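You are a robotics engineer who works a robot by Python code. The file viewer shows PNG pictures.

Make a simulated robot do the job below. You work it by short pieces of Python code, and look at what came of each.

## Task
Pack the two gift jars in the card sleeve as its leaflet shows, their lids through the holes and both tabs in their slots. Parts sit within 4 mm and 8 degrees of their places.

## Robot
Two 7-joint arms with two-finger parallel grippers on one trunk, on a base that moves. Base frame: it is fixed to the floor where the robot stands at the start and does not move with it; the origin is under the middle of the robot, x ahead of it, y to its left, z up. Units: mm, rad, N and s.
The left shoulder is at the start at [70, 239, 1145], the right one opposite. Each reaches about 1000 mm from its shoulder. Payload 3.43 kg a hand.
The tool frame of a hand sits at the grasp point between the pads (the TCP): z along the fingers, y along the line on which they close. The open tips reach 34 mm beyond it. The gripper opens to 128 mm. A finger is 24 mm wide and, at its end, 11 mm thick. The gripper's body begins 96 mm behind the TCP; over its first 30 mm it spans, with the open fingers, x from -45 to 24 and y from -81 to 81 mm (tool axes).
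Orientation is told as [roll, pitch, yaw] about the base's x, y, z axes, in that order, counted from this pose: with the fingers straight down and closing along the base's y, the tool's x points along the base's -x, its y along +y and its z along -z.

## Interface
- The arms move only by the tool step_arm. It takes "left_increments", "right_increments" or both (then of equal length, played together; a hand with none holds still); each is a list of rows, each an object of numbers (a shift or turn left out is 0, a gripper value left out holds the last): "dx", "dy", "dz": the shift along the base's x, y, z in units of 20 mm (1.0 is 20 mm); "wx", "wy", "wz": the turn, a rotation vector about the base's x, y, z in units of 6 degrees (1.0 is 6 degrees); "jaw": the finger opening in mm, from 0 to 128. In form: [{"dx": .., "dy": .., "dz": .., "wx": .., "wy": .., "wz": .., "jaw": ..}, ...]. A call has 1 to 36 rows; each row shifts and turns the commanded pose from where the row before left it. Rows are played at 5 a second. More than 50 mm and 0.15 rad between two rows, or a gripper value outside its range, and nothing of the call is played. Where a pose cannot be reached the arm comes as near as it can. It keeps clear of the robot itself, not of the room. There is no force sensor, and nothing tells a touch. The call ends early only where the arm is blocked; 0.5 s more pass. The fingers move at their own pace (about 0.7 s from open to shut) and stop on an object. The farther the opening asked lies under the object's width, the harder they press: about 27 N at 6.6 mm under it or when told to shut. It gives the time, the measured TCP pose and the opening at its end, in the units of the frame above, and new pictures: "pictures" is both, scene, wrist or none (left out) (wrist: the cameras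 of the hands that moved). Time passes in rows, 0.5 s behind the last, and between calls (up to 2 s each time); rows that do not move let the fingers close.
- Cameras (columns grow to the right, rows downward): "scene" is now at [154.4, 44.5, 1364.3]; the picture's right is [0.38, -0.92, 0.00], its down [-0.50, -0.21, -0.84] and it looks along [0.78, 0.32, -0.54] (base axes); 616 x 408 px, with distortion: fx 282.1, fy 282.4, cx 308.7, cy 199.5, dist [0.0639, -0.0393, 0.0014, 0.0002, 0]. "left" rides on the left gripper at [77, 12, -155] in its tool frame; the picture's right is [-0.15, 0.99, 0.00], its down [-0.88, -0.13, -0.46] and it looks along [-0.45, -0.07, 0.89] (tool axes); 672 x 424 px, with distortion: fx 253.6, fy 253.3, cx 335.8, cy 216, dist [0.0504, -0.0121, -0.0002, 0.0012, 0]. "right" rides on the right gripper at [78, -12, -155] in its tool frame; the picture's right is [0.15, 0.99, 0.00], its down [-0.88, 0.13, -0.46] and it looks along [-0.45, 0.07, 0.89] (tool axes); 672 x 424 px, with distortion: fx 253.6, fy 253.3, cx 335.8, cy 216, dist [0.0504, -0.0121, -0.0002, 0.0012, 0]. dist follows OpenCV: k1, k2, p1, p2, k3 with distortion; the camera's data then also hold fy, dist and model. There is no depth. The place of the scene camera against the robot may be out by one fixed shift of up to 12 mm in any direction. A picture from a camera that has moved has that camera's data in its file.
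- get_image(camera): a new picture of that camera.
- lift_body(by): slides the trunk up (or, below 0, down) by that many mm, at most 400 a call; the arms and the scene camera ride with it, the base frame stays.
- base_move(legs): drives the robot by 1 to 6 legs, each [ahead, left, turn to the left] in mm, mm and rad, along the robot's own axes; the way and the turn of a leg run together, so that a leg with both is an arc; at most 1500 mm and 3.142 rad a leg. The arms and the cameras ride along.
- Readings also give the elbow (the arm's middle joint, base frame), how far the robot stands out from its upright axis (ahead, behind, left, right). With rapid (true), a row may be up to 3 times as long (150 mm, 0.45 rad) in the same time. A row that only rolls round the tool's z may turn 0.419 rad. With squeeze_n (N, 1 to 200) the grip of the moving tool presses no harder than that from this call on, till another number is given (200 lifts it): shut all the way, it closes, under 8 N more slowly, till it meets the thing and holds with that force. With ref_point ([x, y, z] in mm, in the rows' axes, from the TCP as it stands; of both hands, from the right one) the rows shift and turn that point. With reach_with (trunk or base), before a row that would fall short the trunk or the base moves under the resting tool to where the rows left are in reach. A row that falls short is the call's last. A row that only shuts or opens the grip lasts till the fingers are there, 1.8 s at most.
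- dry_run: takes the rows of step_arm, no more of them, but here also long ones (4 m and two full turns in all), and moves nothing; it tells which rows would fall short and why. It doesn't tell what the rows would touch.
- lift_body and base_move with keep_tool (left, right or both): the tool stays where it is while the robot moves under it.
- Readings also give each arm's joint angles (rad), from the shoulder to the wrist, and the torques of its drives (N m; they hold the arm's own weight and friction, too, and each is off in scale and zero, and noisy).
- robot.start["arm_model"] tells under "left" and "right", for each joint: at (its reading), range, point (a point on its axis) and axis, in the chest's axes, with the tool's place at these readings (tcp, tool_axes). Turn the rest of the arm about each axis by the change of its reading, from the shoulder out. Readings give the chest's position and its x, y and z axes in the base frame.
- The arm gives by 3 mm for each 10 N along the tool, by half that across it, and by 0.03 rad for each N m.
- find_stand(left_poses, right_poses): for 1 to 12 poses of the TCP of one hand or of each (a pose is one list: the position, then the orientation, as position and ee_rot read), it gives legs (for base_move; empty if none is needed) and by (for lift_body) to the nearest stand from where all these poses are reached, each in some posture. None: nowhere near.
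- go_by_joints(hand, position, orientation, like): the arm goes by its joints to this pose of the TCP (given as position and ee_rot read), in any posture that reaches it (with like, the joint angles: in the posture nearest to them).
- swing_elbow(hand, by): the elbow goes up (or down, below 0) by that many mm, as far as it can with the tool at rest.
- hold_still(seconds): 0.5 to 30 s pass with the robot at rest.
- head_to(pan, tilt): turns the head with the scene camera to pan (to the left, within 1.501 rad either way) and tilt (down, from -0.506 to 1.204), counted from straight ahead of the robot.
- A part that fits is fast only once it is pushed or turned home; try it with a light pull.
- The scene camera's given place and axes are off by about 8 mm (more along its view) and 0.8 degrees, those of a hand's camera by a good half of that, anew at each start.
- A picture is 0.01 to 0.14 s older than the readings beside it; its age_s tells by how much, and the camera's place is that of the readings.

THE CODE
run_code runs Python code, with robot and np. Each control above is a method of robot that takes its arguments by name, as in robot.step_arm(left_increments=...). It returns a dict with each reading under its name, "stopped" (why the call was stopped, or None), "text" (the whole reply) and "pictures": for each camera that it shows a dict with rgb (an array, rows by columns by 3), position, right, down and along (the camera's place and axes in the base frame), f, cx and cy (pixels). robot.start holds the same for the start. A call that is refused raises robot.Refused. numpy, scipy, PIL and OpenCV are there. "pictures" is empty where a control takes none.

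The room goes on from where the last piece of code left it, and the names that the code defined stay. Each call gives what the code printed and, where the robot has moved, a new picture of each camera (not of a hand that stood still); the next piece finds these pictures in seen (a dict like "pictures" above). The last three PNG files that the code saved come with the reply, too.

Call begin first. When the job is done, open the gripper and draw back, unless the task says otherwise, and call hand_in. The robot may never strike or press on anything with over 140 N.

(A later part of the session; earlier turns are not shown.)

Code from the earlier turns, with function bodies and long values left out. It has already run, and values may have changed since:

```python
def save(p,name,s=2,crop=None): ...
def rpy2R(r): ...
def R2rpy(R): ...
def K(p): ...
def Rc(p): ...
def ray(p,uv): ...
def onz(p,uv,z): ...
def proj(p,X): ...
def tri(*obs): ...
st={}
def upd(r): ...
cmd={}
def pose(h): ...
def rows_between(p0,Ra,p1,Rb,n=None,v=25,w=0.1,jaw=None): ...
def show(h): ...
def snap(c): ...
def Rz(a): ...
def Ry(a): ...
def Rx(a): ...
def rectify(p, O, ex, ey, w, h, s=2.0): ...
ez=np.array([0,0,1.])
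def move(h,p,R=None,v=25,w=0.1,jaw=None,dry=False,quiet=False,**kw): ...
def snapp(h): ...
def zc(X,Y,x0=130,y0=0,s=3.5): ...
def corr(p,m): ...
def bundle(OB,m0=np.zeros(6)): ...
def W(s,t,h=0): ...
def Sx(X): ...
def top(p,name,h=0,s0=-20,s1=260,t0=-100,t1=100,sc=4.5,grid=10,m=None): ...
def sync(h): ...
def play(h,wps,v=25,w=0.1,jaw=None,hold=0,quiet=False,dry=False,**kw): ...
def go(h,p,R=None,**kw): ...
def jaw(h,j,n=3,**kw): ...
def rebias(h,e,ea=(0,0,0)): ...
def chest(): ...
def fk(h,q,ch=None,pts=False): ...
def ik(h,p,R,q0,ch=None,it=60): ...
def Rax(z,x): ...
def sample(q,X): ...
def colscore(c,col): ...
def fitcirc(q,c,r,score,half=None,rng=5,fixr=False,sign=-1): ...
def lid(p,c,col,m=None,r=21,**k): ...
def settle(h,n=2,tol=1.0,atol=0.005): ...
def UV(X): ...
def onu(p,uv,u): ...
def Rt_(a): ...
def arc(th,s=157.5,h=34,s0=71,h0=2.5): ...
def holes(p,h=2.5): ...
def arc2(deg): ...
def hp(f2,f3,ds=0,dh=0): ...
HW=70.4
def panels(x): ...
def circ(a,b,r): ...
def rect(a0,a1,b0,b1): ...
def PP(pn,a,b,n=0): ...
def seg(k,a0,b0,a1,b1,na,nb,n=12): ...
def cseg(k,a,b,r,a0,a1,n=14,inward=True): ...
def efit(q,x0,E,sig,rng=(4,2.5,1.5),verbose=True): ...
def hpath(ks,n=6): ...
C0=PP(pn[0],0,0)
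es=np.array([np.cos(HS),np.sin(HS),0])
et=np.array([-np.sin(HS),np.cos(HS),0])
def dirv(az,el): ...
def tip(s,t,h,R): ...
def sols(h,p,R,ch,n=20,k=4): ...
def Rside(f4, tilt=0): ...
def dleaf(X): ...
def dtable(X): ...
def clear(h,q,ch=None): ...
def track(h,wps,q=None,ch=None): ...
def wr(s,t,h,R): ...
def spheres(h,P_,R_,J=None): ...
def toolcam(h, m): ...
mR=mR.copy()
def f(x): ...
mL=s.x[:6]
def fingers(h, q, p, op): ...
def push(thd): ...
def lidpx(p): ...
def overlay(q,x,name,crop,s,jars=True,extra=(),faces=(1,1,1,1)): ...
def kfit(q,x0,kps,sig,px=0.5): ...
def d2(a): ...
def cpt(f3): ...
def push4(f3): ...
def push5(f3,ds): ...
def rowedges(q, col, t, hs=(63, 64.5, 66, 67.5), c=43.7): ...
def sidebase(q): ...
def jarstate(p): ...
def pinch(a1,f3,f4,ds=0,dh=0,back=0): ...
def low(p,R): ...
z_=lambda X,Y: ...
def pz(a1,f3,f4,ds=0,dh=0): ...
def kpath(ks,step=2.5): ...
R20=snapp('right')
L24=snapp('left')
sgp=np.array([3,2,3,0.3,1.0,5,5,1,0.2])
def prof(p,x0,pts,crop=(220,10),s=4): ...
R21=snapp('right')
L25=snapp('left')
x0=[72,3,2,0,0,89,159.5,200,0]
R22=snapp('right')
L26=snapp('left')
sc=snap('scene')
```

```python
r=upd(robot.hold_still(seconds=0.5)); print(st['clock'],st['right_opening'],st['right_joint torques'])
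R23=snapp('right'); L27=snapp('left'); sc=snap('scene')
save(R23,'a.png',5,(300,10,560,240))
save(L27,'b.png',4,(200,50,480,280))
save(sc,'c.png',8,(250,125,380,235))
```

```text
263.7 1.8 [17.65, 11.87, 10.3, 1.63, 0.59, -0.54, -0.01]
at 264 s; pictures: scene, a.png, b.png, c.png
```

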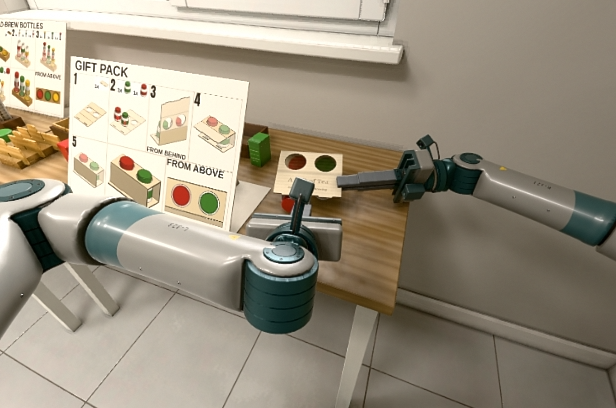

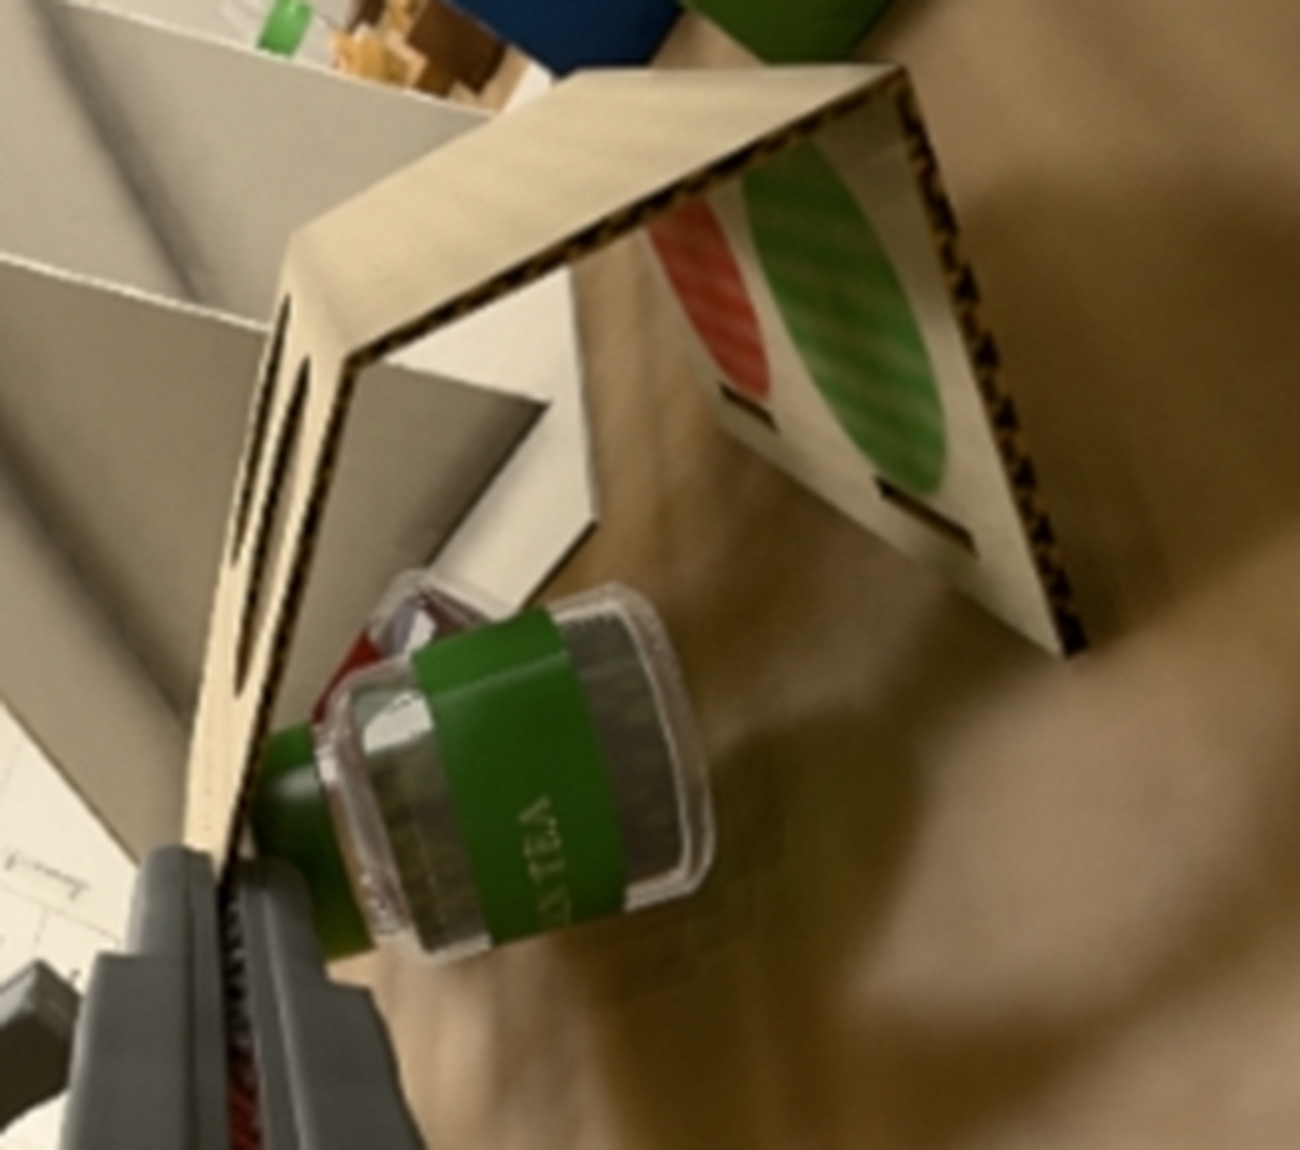

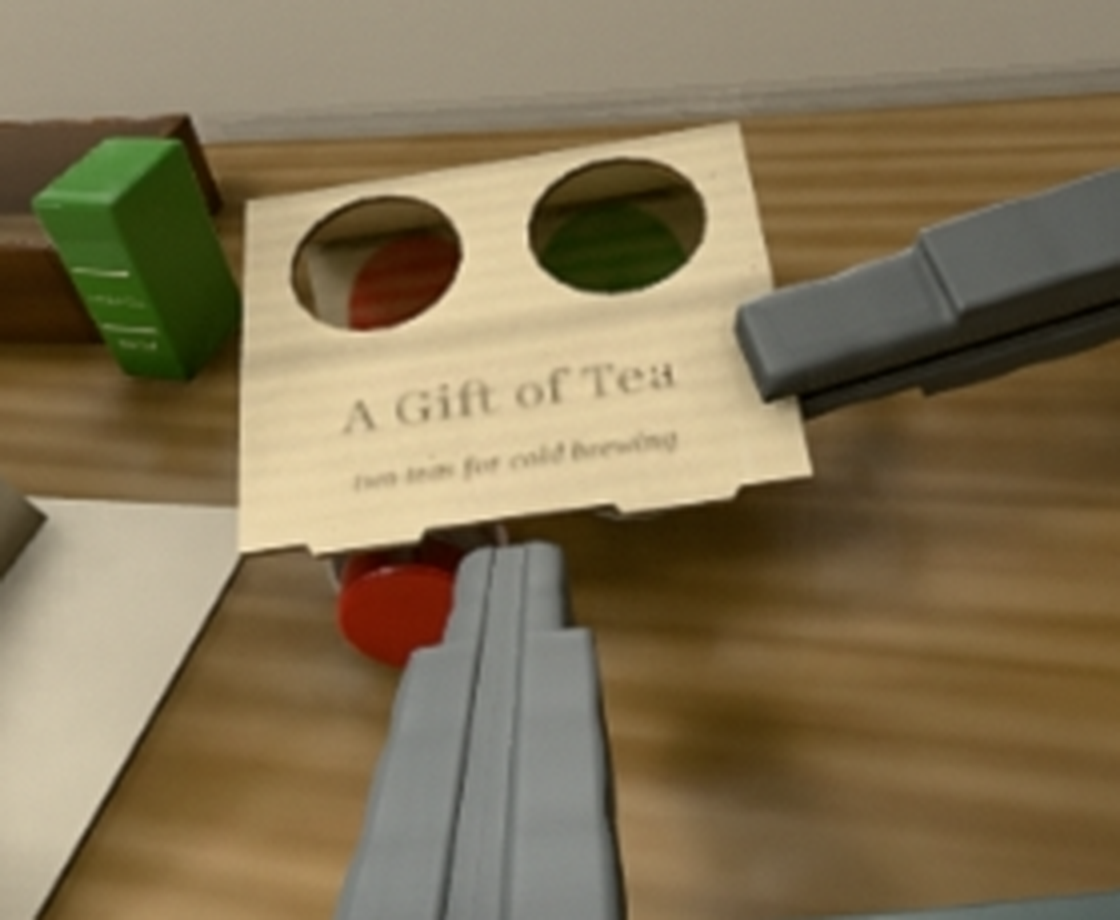

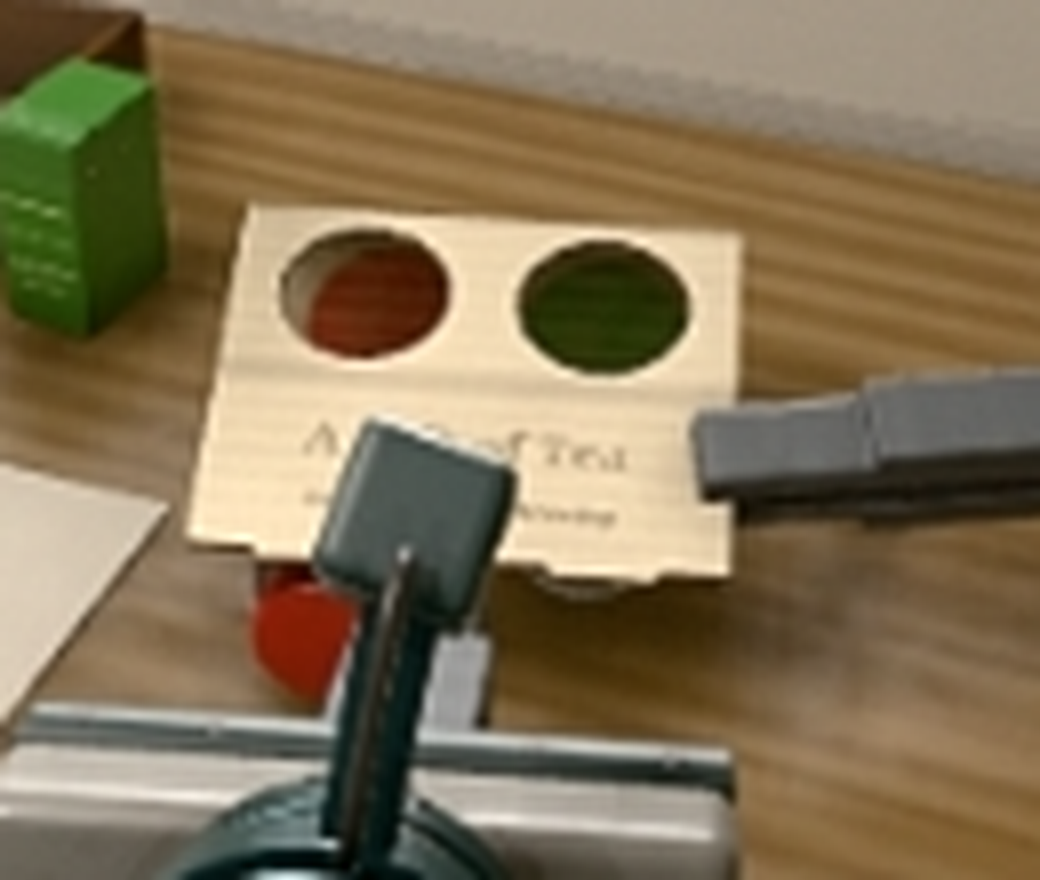

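```python
def ont(q,uv,t):
    o,d=ray(q,uv); return Sx(o+d*(t-(o-C0)@et)/(d@et))
q=corr(R23,mR); z_=lambda X,Y:zc(X,Y,300,10,5)
for n,uv in dict(botrear=(628,588),botfront=(705,885),lidrear=(262,742),lidrear_low=(315,722),shfront=(432,962),shrear=(345,672),labrear1=(412,655),labrear2=(545,608),labfront1=(492,943),labfront2=(627,908)).items(): print(n,ont(q,z_(*uv),-32).round(1))
for n,uv in dict(n=(1072,655),c1=(901,78),c2=(350,366),c3=(238,825)).items(): print(n,ont(q,z_(*uv),-67).round(1))
pn=panels([70.9,1.8,2,0,0,90,159.5,200]); print('panel4 mid-plane',Sx(pn[3][0]),Sx(PP(pn[3],55.5,0)))
ql=corr(L27,mL)
for h in (20,26): print('red lid',Sx(onz(ql,zc(408,615,200,50,4),761+h)))
```

```text
botrear [ 62.2 -32.   39.7]
botfront [ 28.1 -32.   -5.6]
lidrear [ 14.8 -32.   76.2]
lidrear_low [ 21.9 -32.   70.3]
shfront [ -7.9 -32.   26.9]
shrear [ 31.3 -32.   70.4]
labrear1 [ 38.5 -32.   62.6]
labrear2 [ 54.1 -32.   48.8]
labfront1 [  0.7 -32.   19.7]
labfront2 [ 18.  -32.    3.2]
n [ 85.3 -67.    0.3]
c1 [117.7 -67.   63.6]
c2 [ 71.5 -67.   98.4]
c3 [ 15.1 -67.   81.3]
panel4 mid-plane [15.636  1.8   79.662] [-36.517   1.8    60.68 ]
red lid [-20.724  39.409  20.   ]
red lid [-26.635  37.797  26.   ]
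at 264 s; pictures: none, as the robot has not moved
```

```python
pq,Rq=cmd['right']
def rise(ds): return 79*(np.sqrt(1-((15-ds)/79)**2)-np.sqrt(1-(15/79)**2))*0.8
play('right',[(pq+ds*es+rise(ds)*ez,Rq) for ds in np.arange(1,10.1,1)])
R24=snapp('right'); L28=snapp('left')
save(R24,'a.png',5,(280,10,560,260))
save(L28,'b.png',4,(200,50,480,280))
```

```text
right sth [ 10.361 -92.452  76.5  ] err [-1.156 -2.102  1.137] [ 0.003  0.003 -0.002] open 1.8 
   q [0.958, 1.087, -1.077, 1.66, -0.319, 0.897, -0.351] tq [16.74, 11.88, 8.43, 1.43, 0.0, -0.6, 0.07]
at 266 s; pictures: scene, right, a.png, b.png
```

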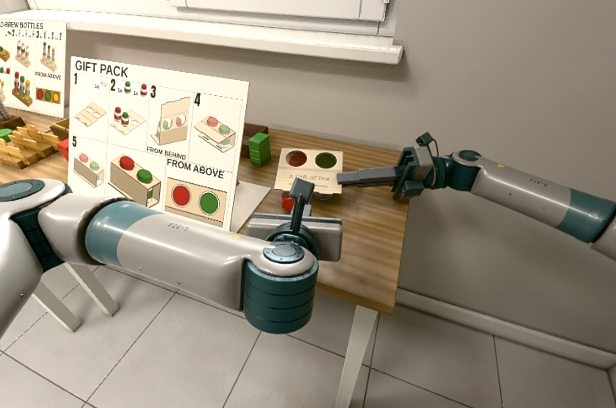

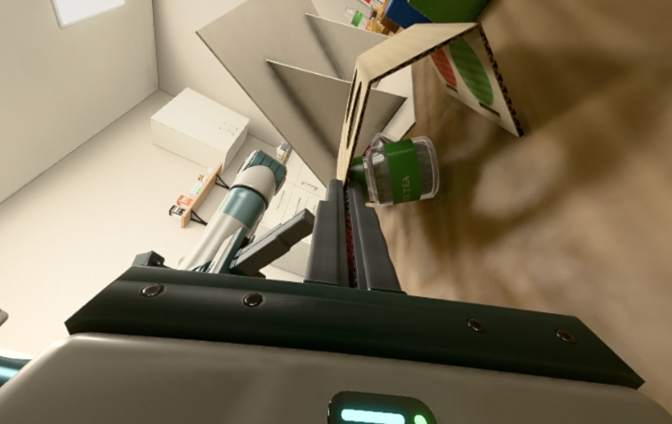

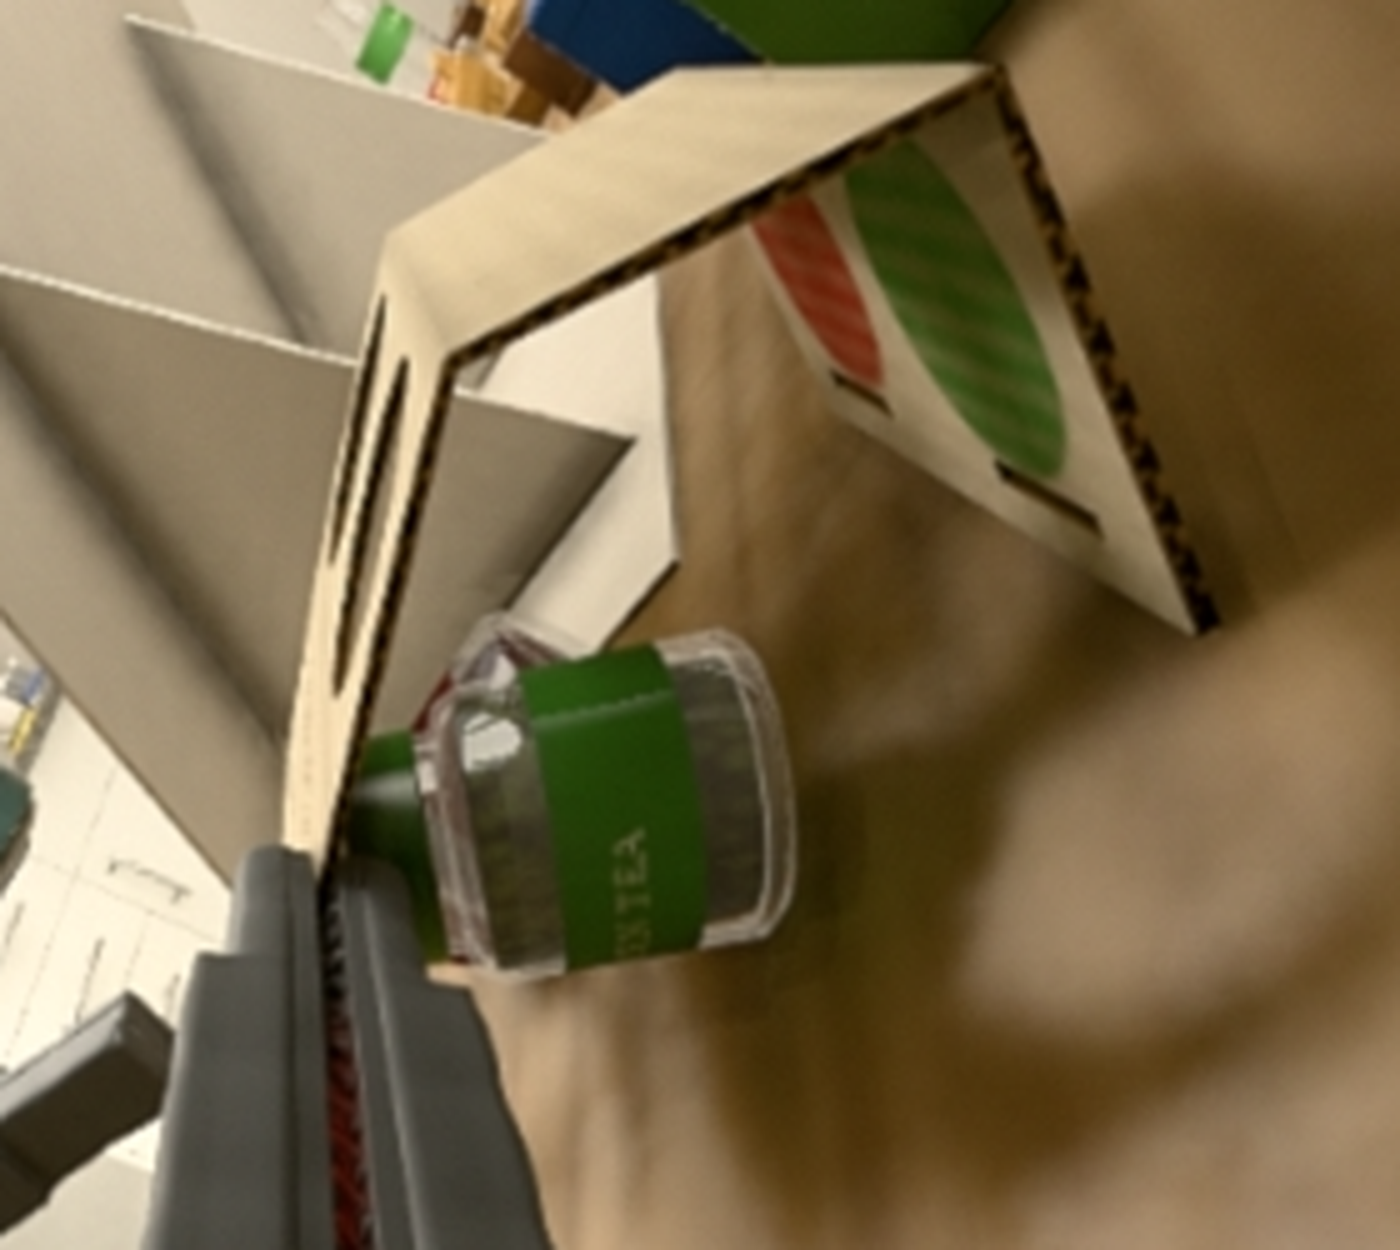

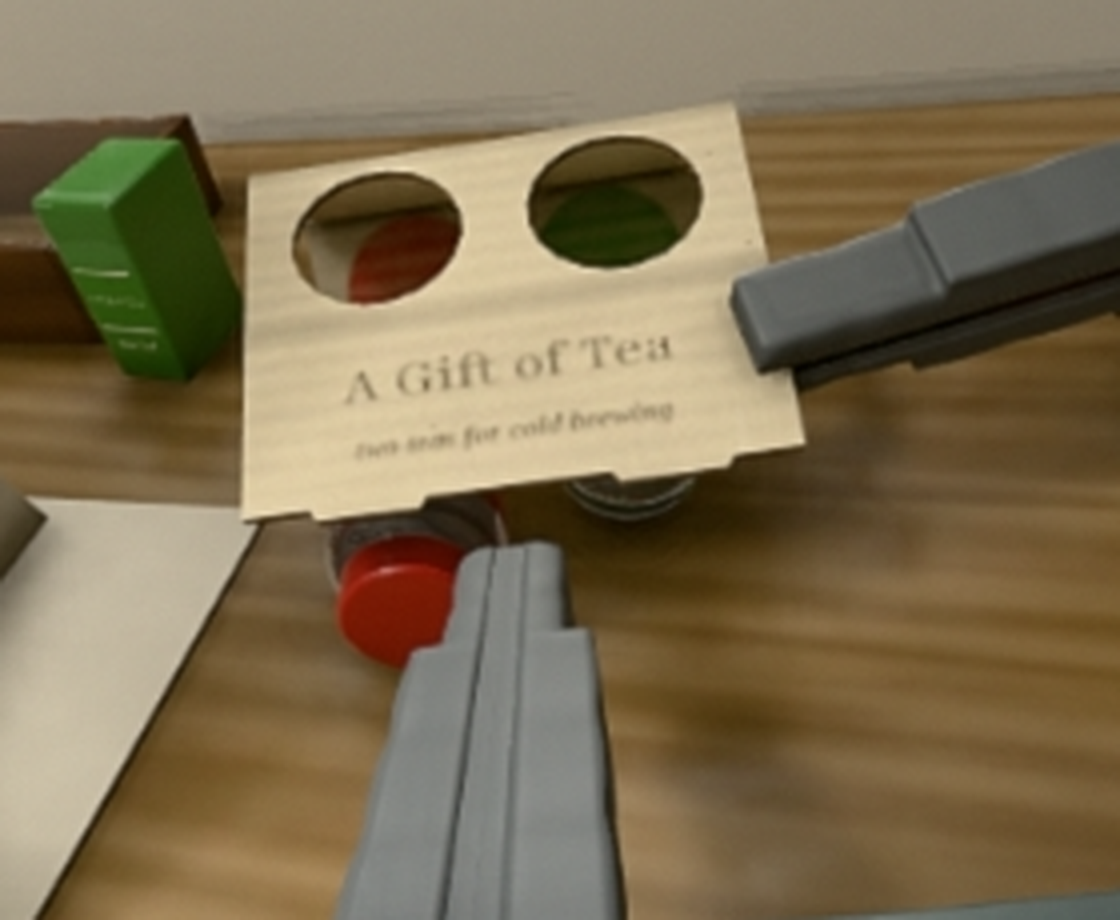

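```python
import inspect
print([ (ds,round(rise(ds),1)) for ds in range(8,30,2)])
play('right',[(pq+ds*es+rise(ds)*ez,Rq) for ds in range(11,17)],v=1)
save(snap('left'),'l.png',2); save(snap('right'),'r.png',2); save(snap('scene'),'s.png',2)
```

```text
[(8, np.float64(0.9)), (10, np.float64(1.0)), (12, np.float64(1.1)), (14, np.float64(1.1)), (16, np.float64(1.1)), (18, np.float64(1.1)), (20, np.float64(1.0)), (22, np.float64(0.9)), (24, np.float64(0.7)), (26, np.float64(0.5)), (28, np.float64(0.3))]
right sth [ 18.818 -90.941  77.1  ] err [ 1.301 -0.592  1.615] [ 0.003  0.    -0.004] open 1.8 
   q [0.967, 1.077, -1.077, 1.635, -0.323, 0.909, -0.346] tq [16.3, 12.6, 8.85, 0.83, 0.11, -0.46, 0.0]
at 269 s; pictures: scene, right, l.png, r.png, s.png
```

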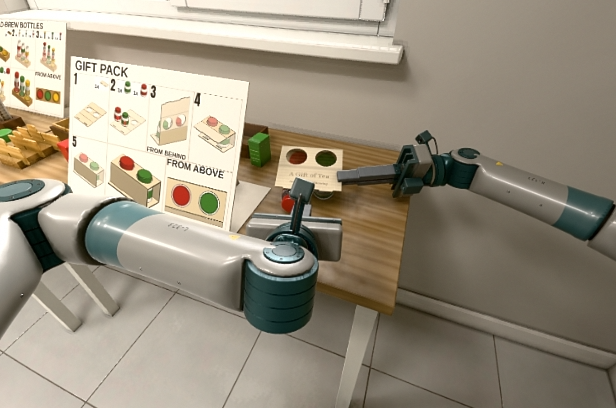

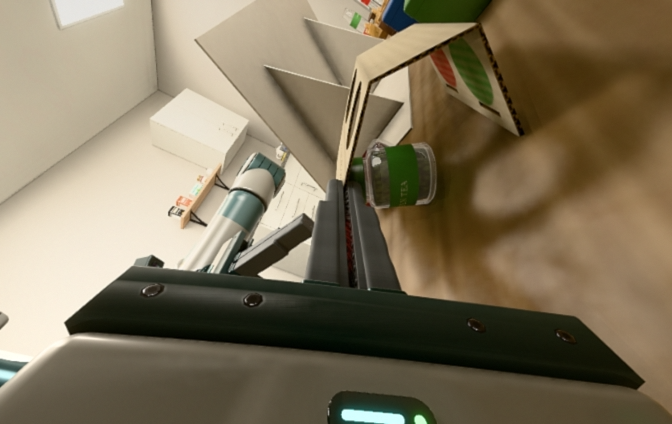

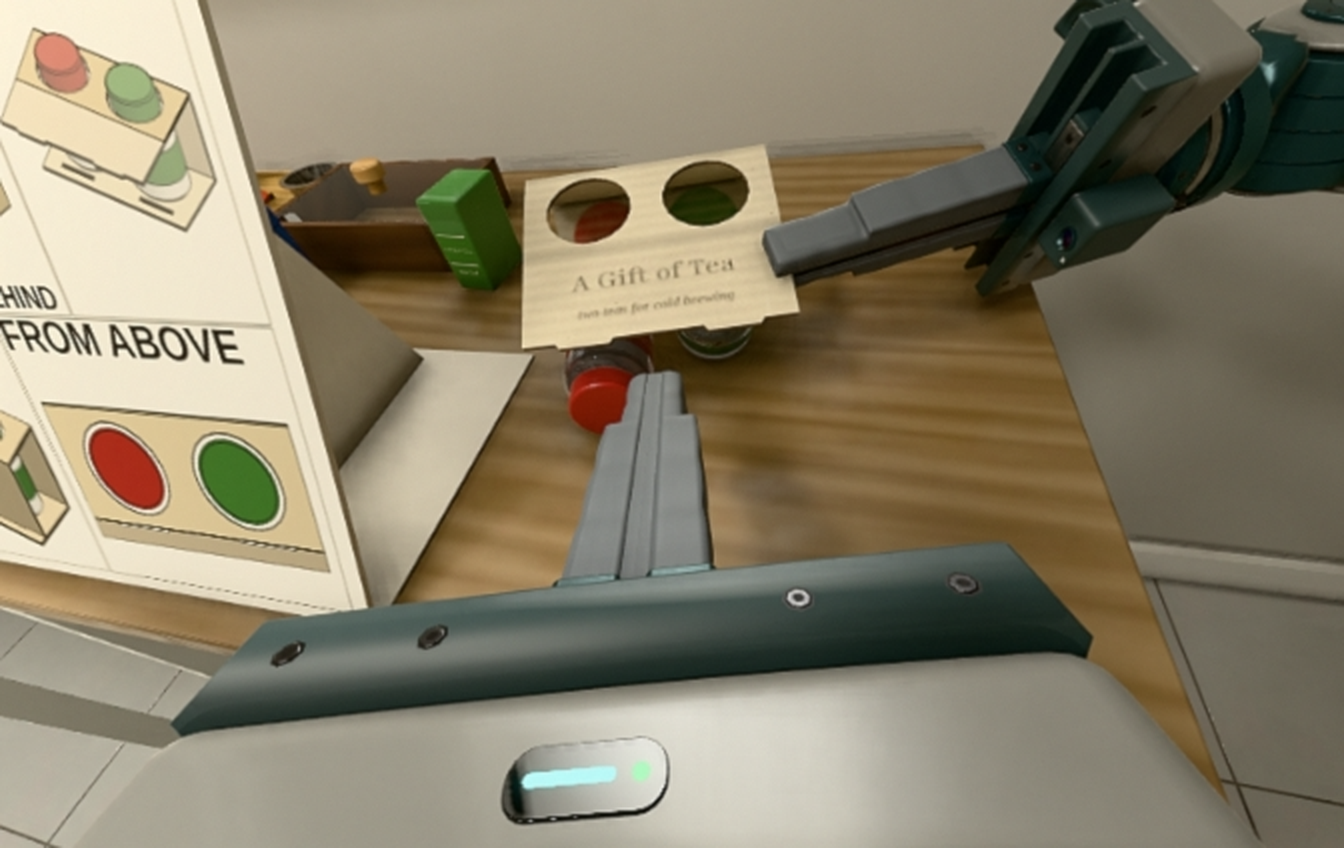

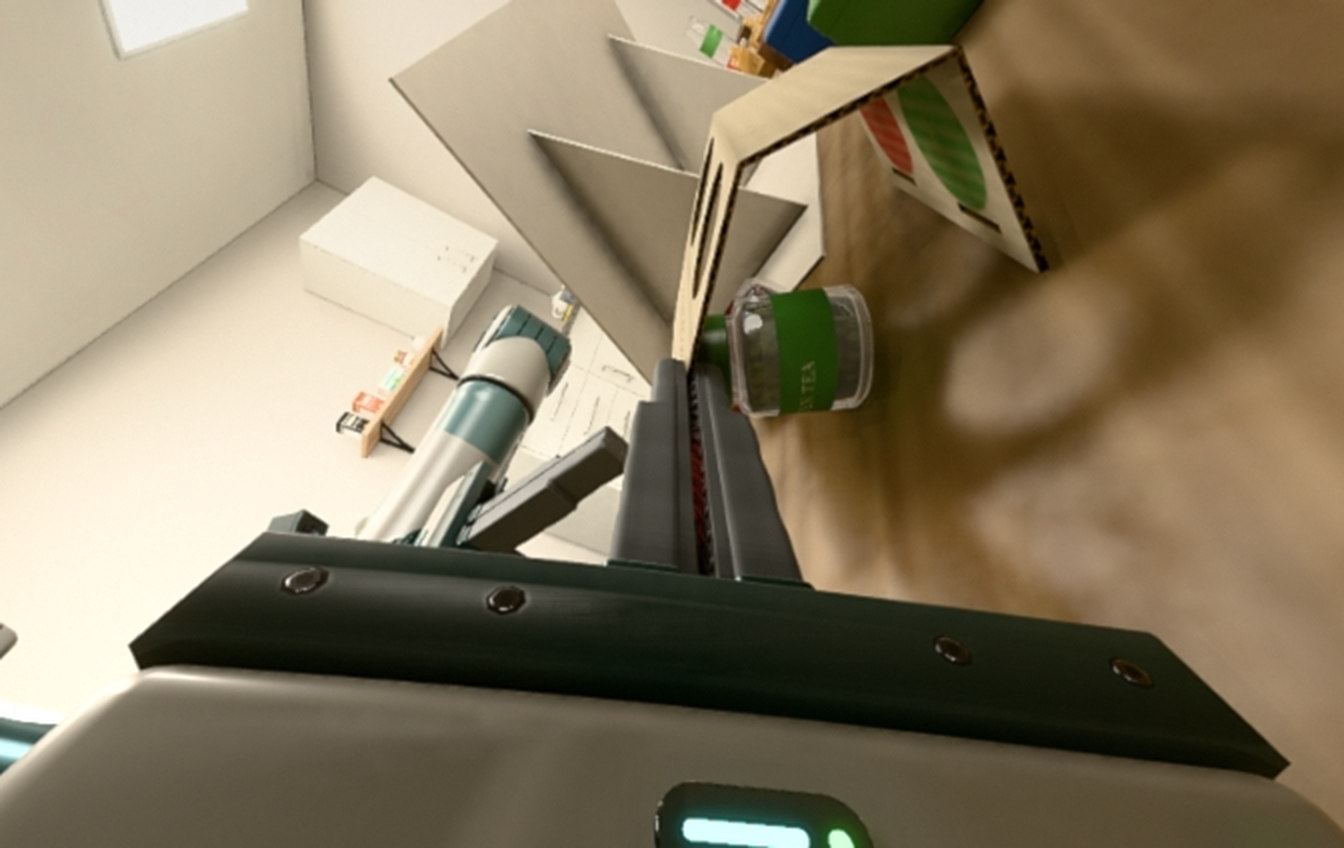

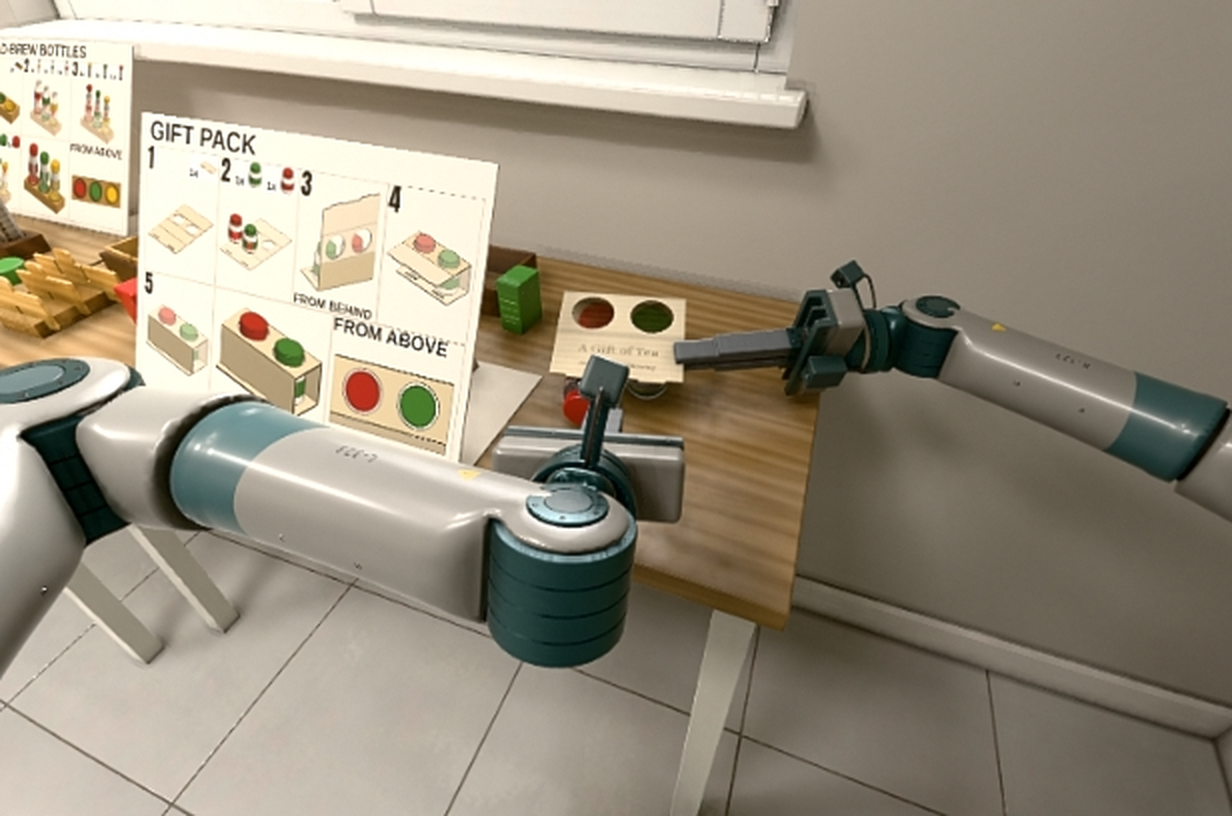

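```python
pr=corr(snapp('right'),mR); pl=corr(snapp('left'),mL)
def jarl(s,t,h0=0):
    out=[]
    for r_,h in ((26,h0),(26,h0+52),(20.3,h0+69),(20.3,h0+58)):
        c=circ(s,t,r_); out.append([W(a,b,h) for a,b in c])
    return out
overlay(pr,None,'r.png',[300,0,560,260],4,extra=jarl(45,-35))
overlay(pl,None,'l.png',[240,60,440,240],5,extra=jarl(45,-35))
print(Sx(pr['position']),Sx(pl['position']))
```

```text
[ 104.562 -229.919  125.018] [-221.499  -15.413  223.722]
at 269 s; pictures: r.png, l.png
```

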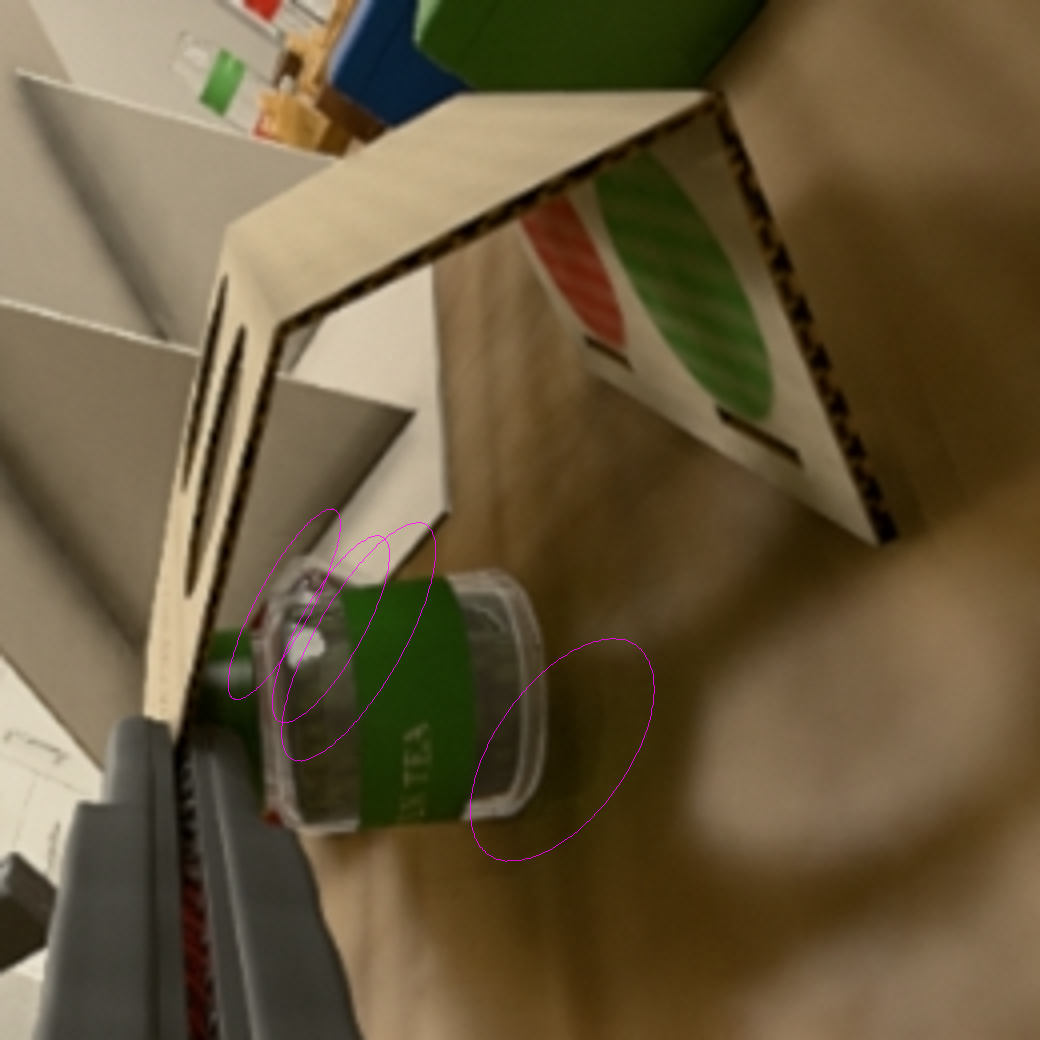

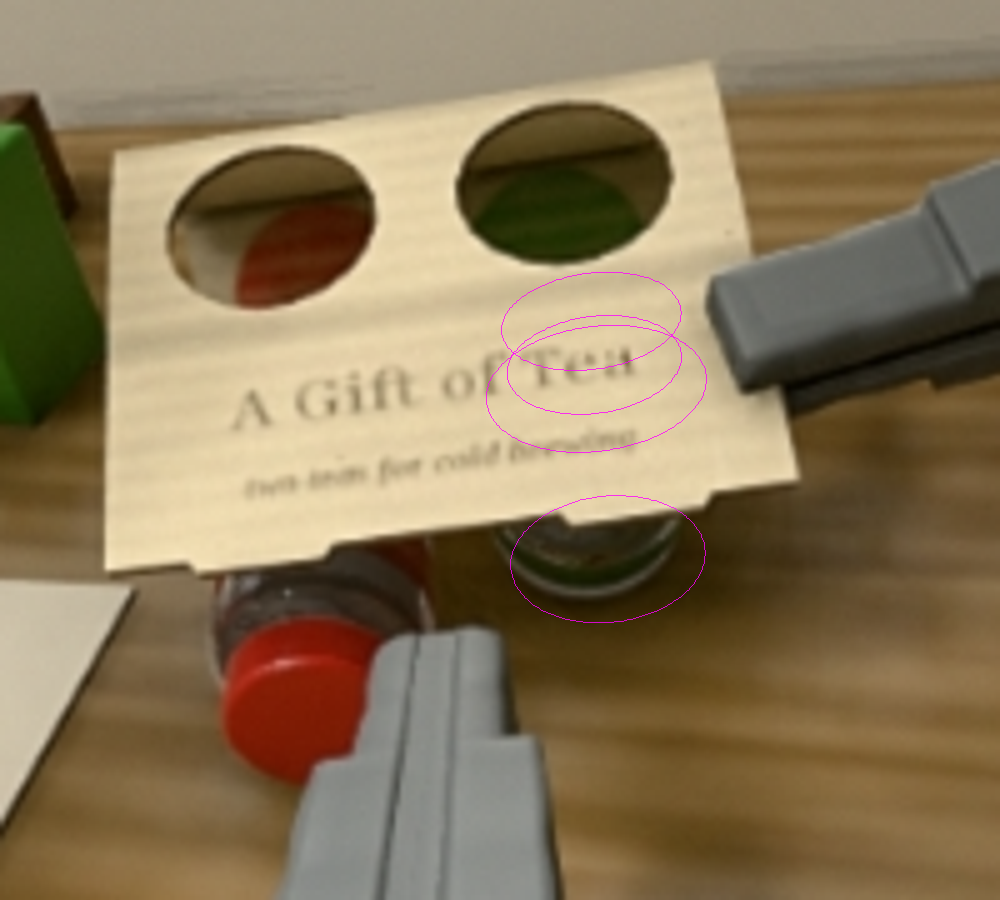

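```python
play('right',[(pq+ds*es+rise(ds)*ez,Rq) for ds in range(17,27)],v=1)
pr=corr(snapp('right'),mR); pl=corr(snapp('left'),mL)
overlay(pr,None,'r.png',[300,0,560,260],4,extra=jarl(52,-31))
overlay(pl,None,'l.png',[240,60,440,240],5,extra=jarl(52,-31))
```

```text
right sth [ 26.323 -93.204  75.8  ] err [-1.193 -2.854  0.926] [ 0.002  0.003 -0.004] open 1.8 
   q [0.976, 1.066, -1.077, 1.606, -0.326, 0.93, -0.342] tq [17.44, 11.02, 8.86, 1.17, 0.22, -0.35, -0.02]
at 273 s; pictures: scene, right, r.png, l.png
```

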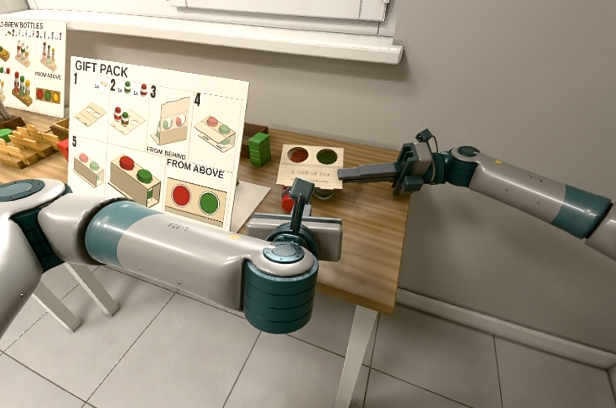

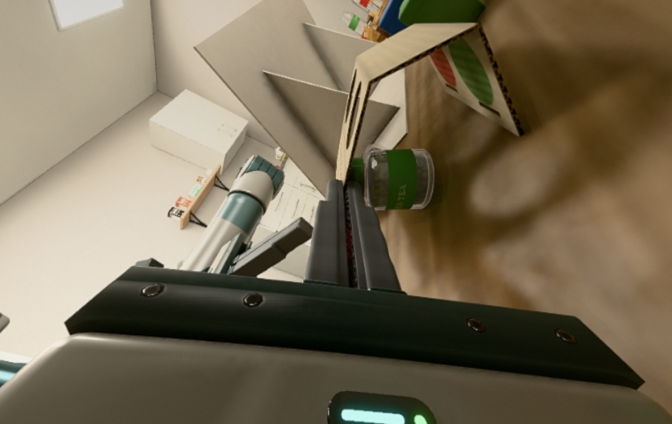

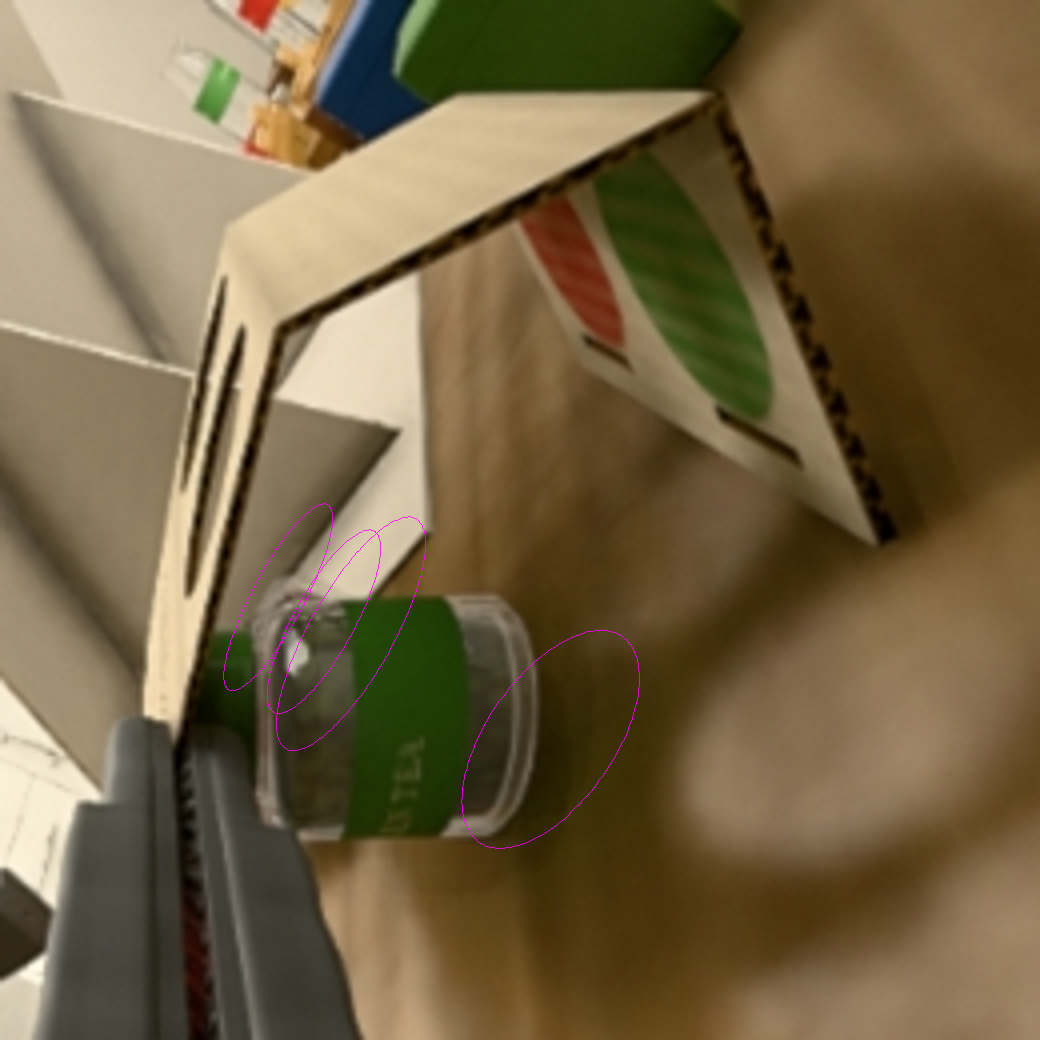

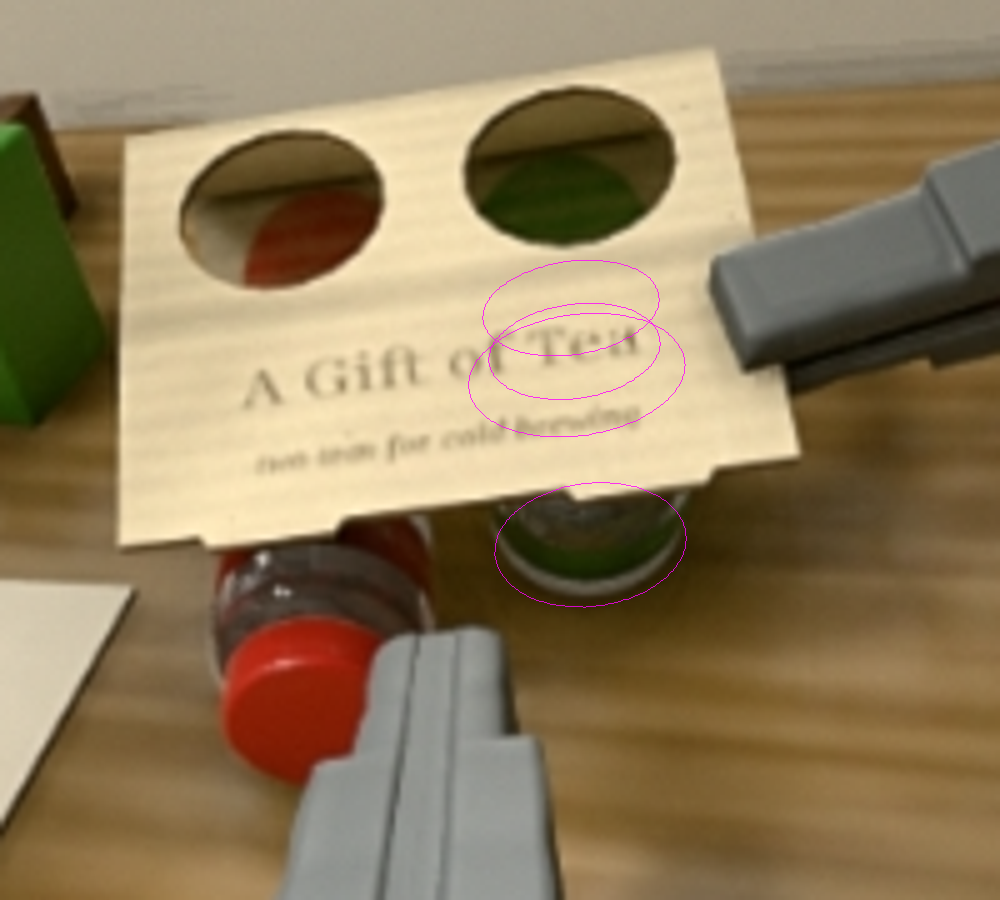

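```python
play('right',[(pq+ds*es+(0.5-0.12*(ds-26))*ez,Rq) for ds in range(27,39)],v=1)
pr=corr(snapp('right'),mR); pl=corr(snapp('left'),mL)
overlay(pr,None,'r.png',[300,0,560,260],4,extra=jarl(52,-31))
overlay(pl,None,'l.png',[240,60,440,240],5,extra=jarl(52,-31))
```

```text
right sth [ 40.309 -92.423  72.1  ] err [ 0.792 -2.073 -1.3  ] [-0.005 -0.002 -0.001] open 1.8 
   q [0.986, 1.042, -1.079, 1.55, -0.337, 0.963, -0.34] tq [19.27, 11.38, 10.44, 2.47, 0.71, -0.47, -0.06]
at 278 s; pictures: scene, right, r.png, l.png
```

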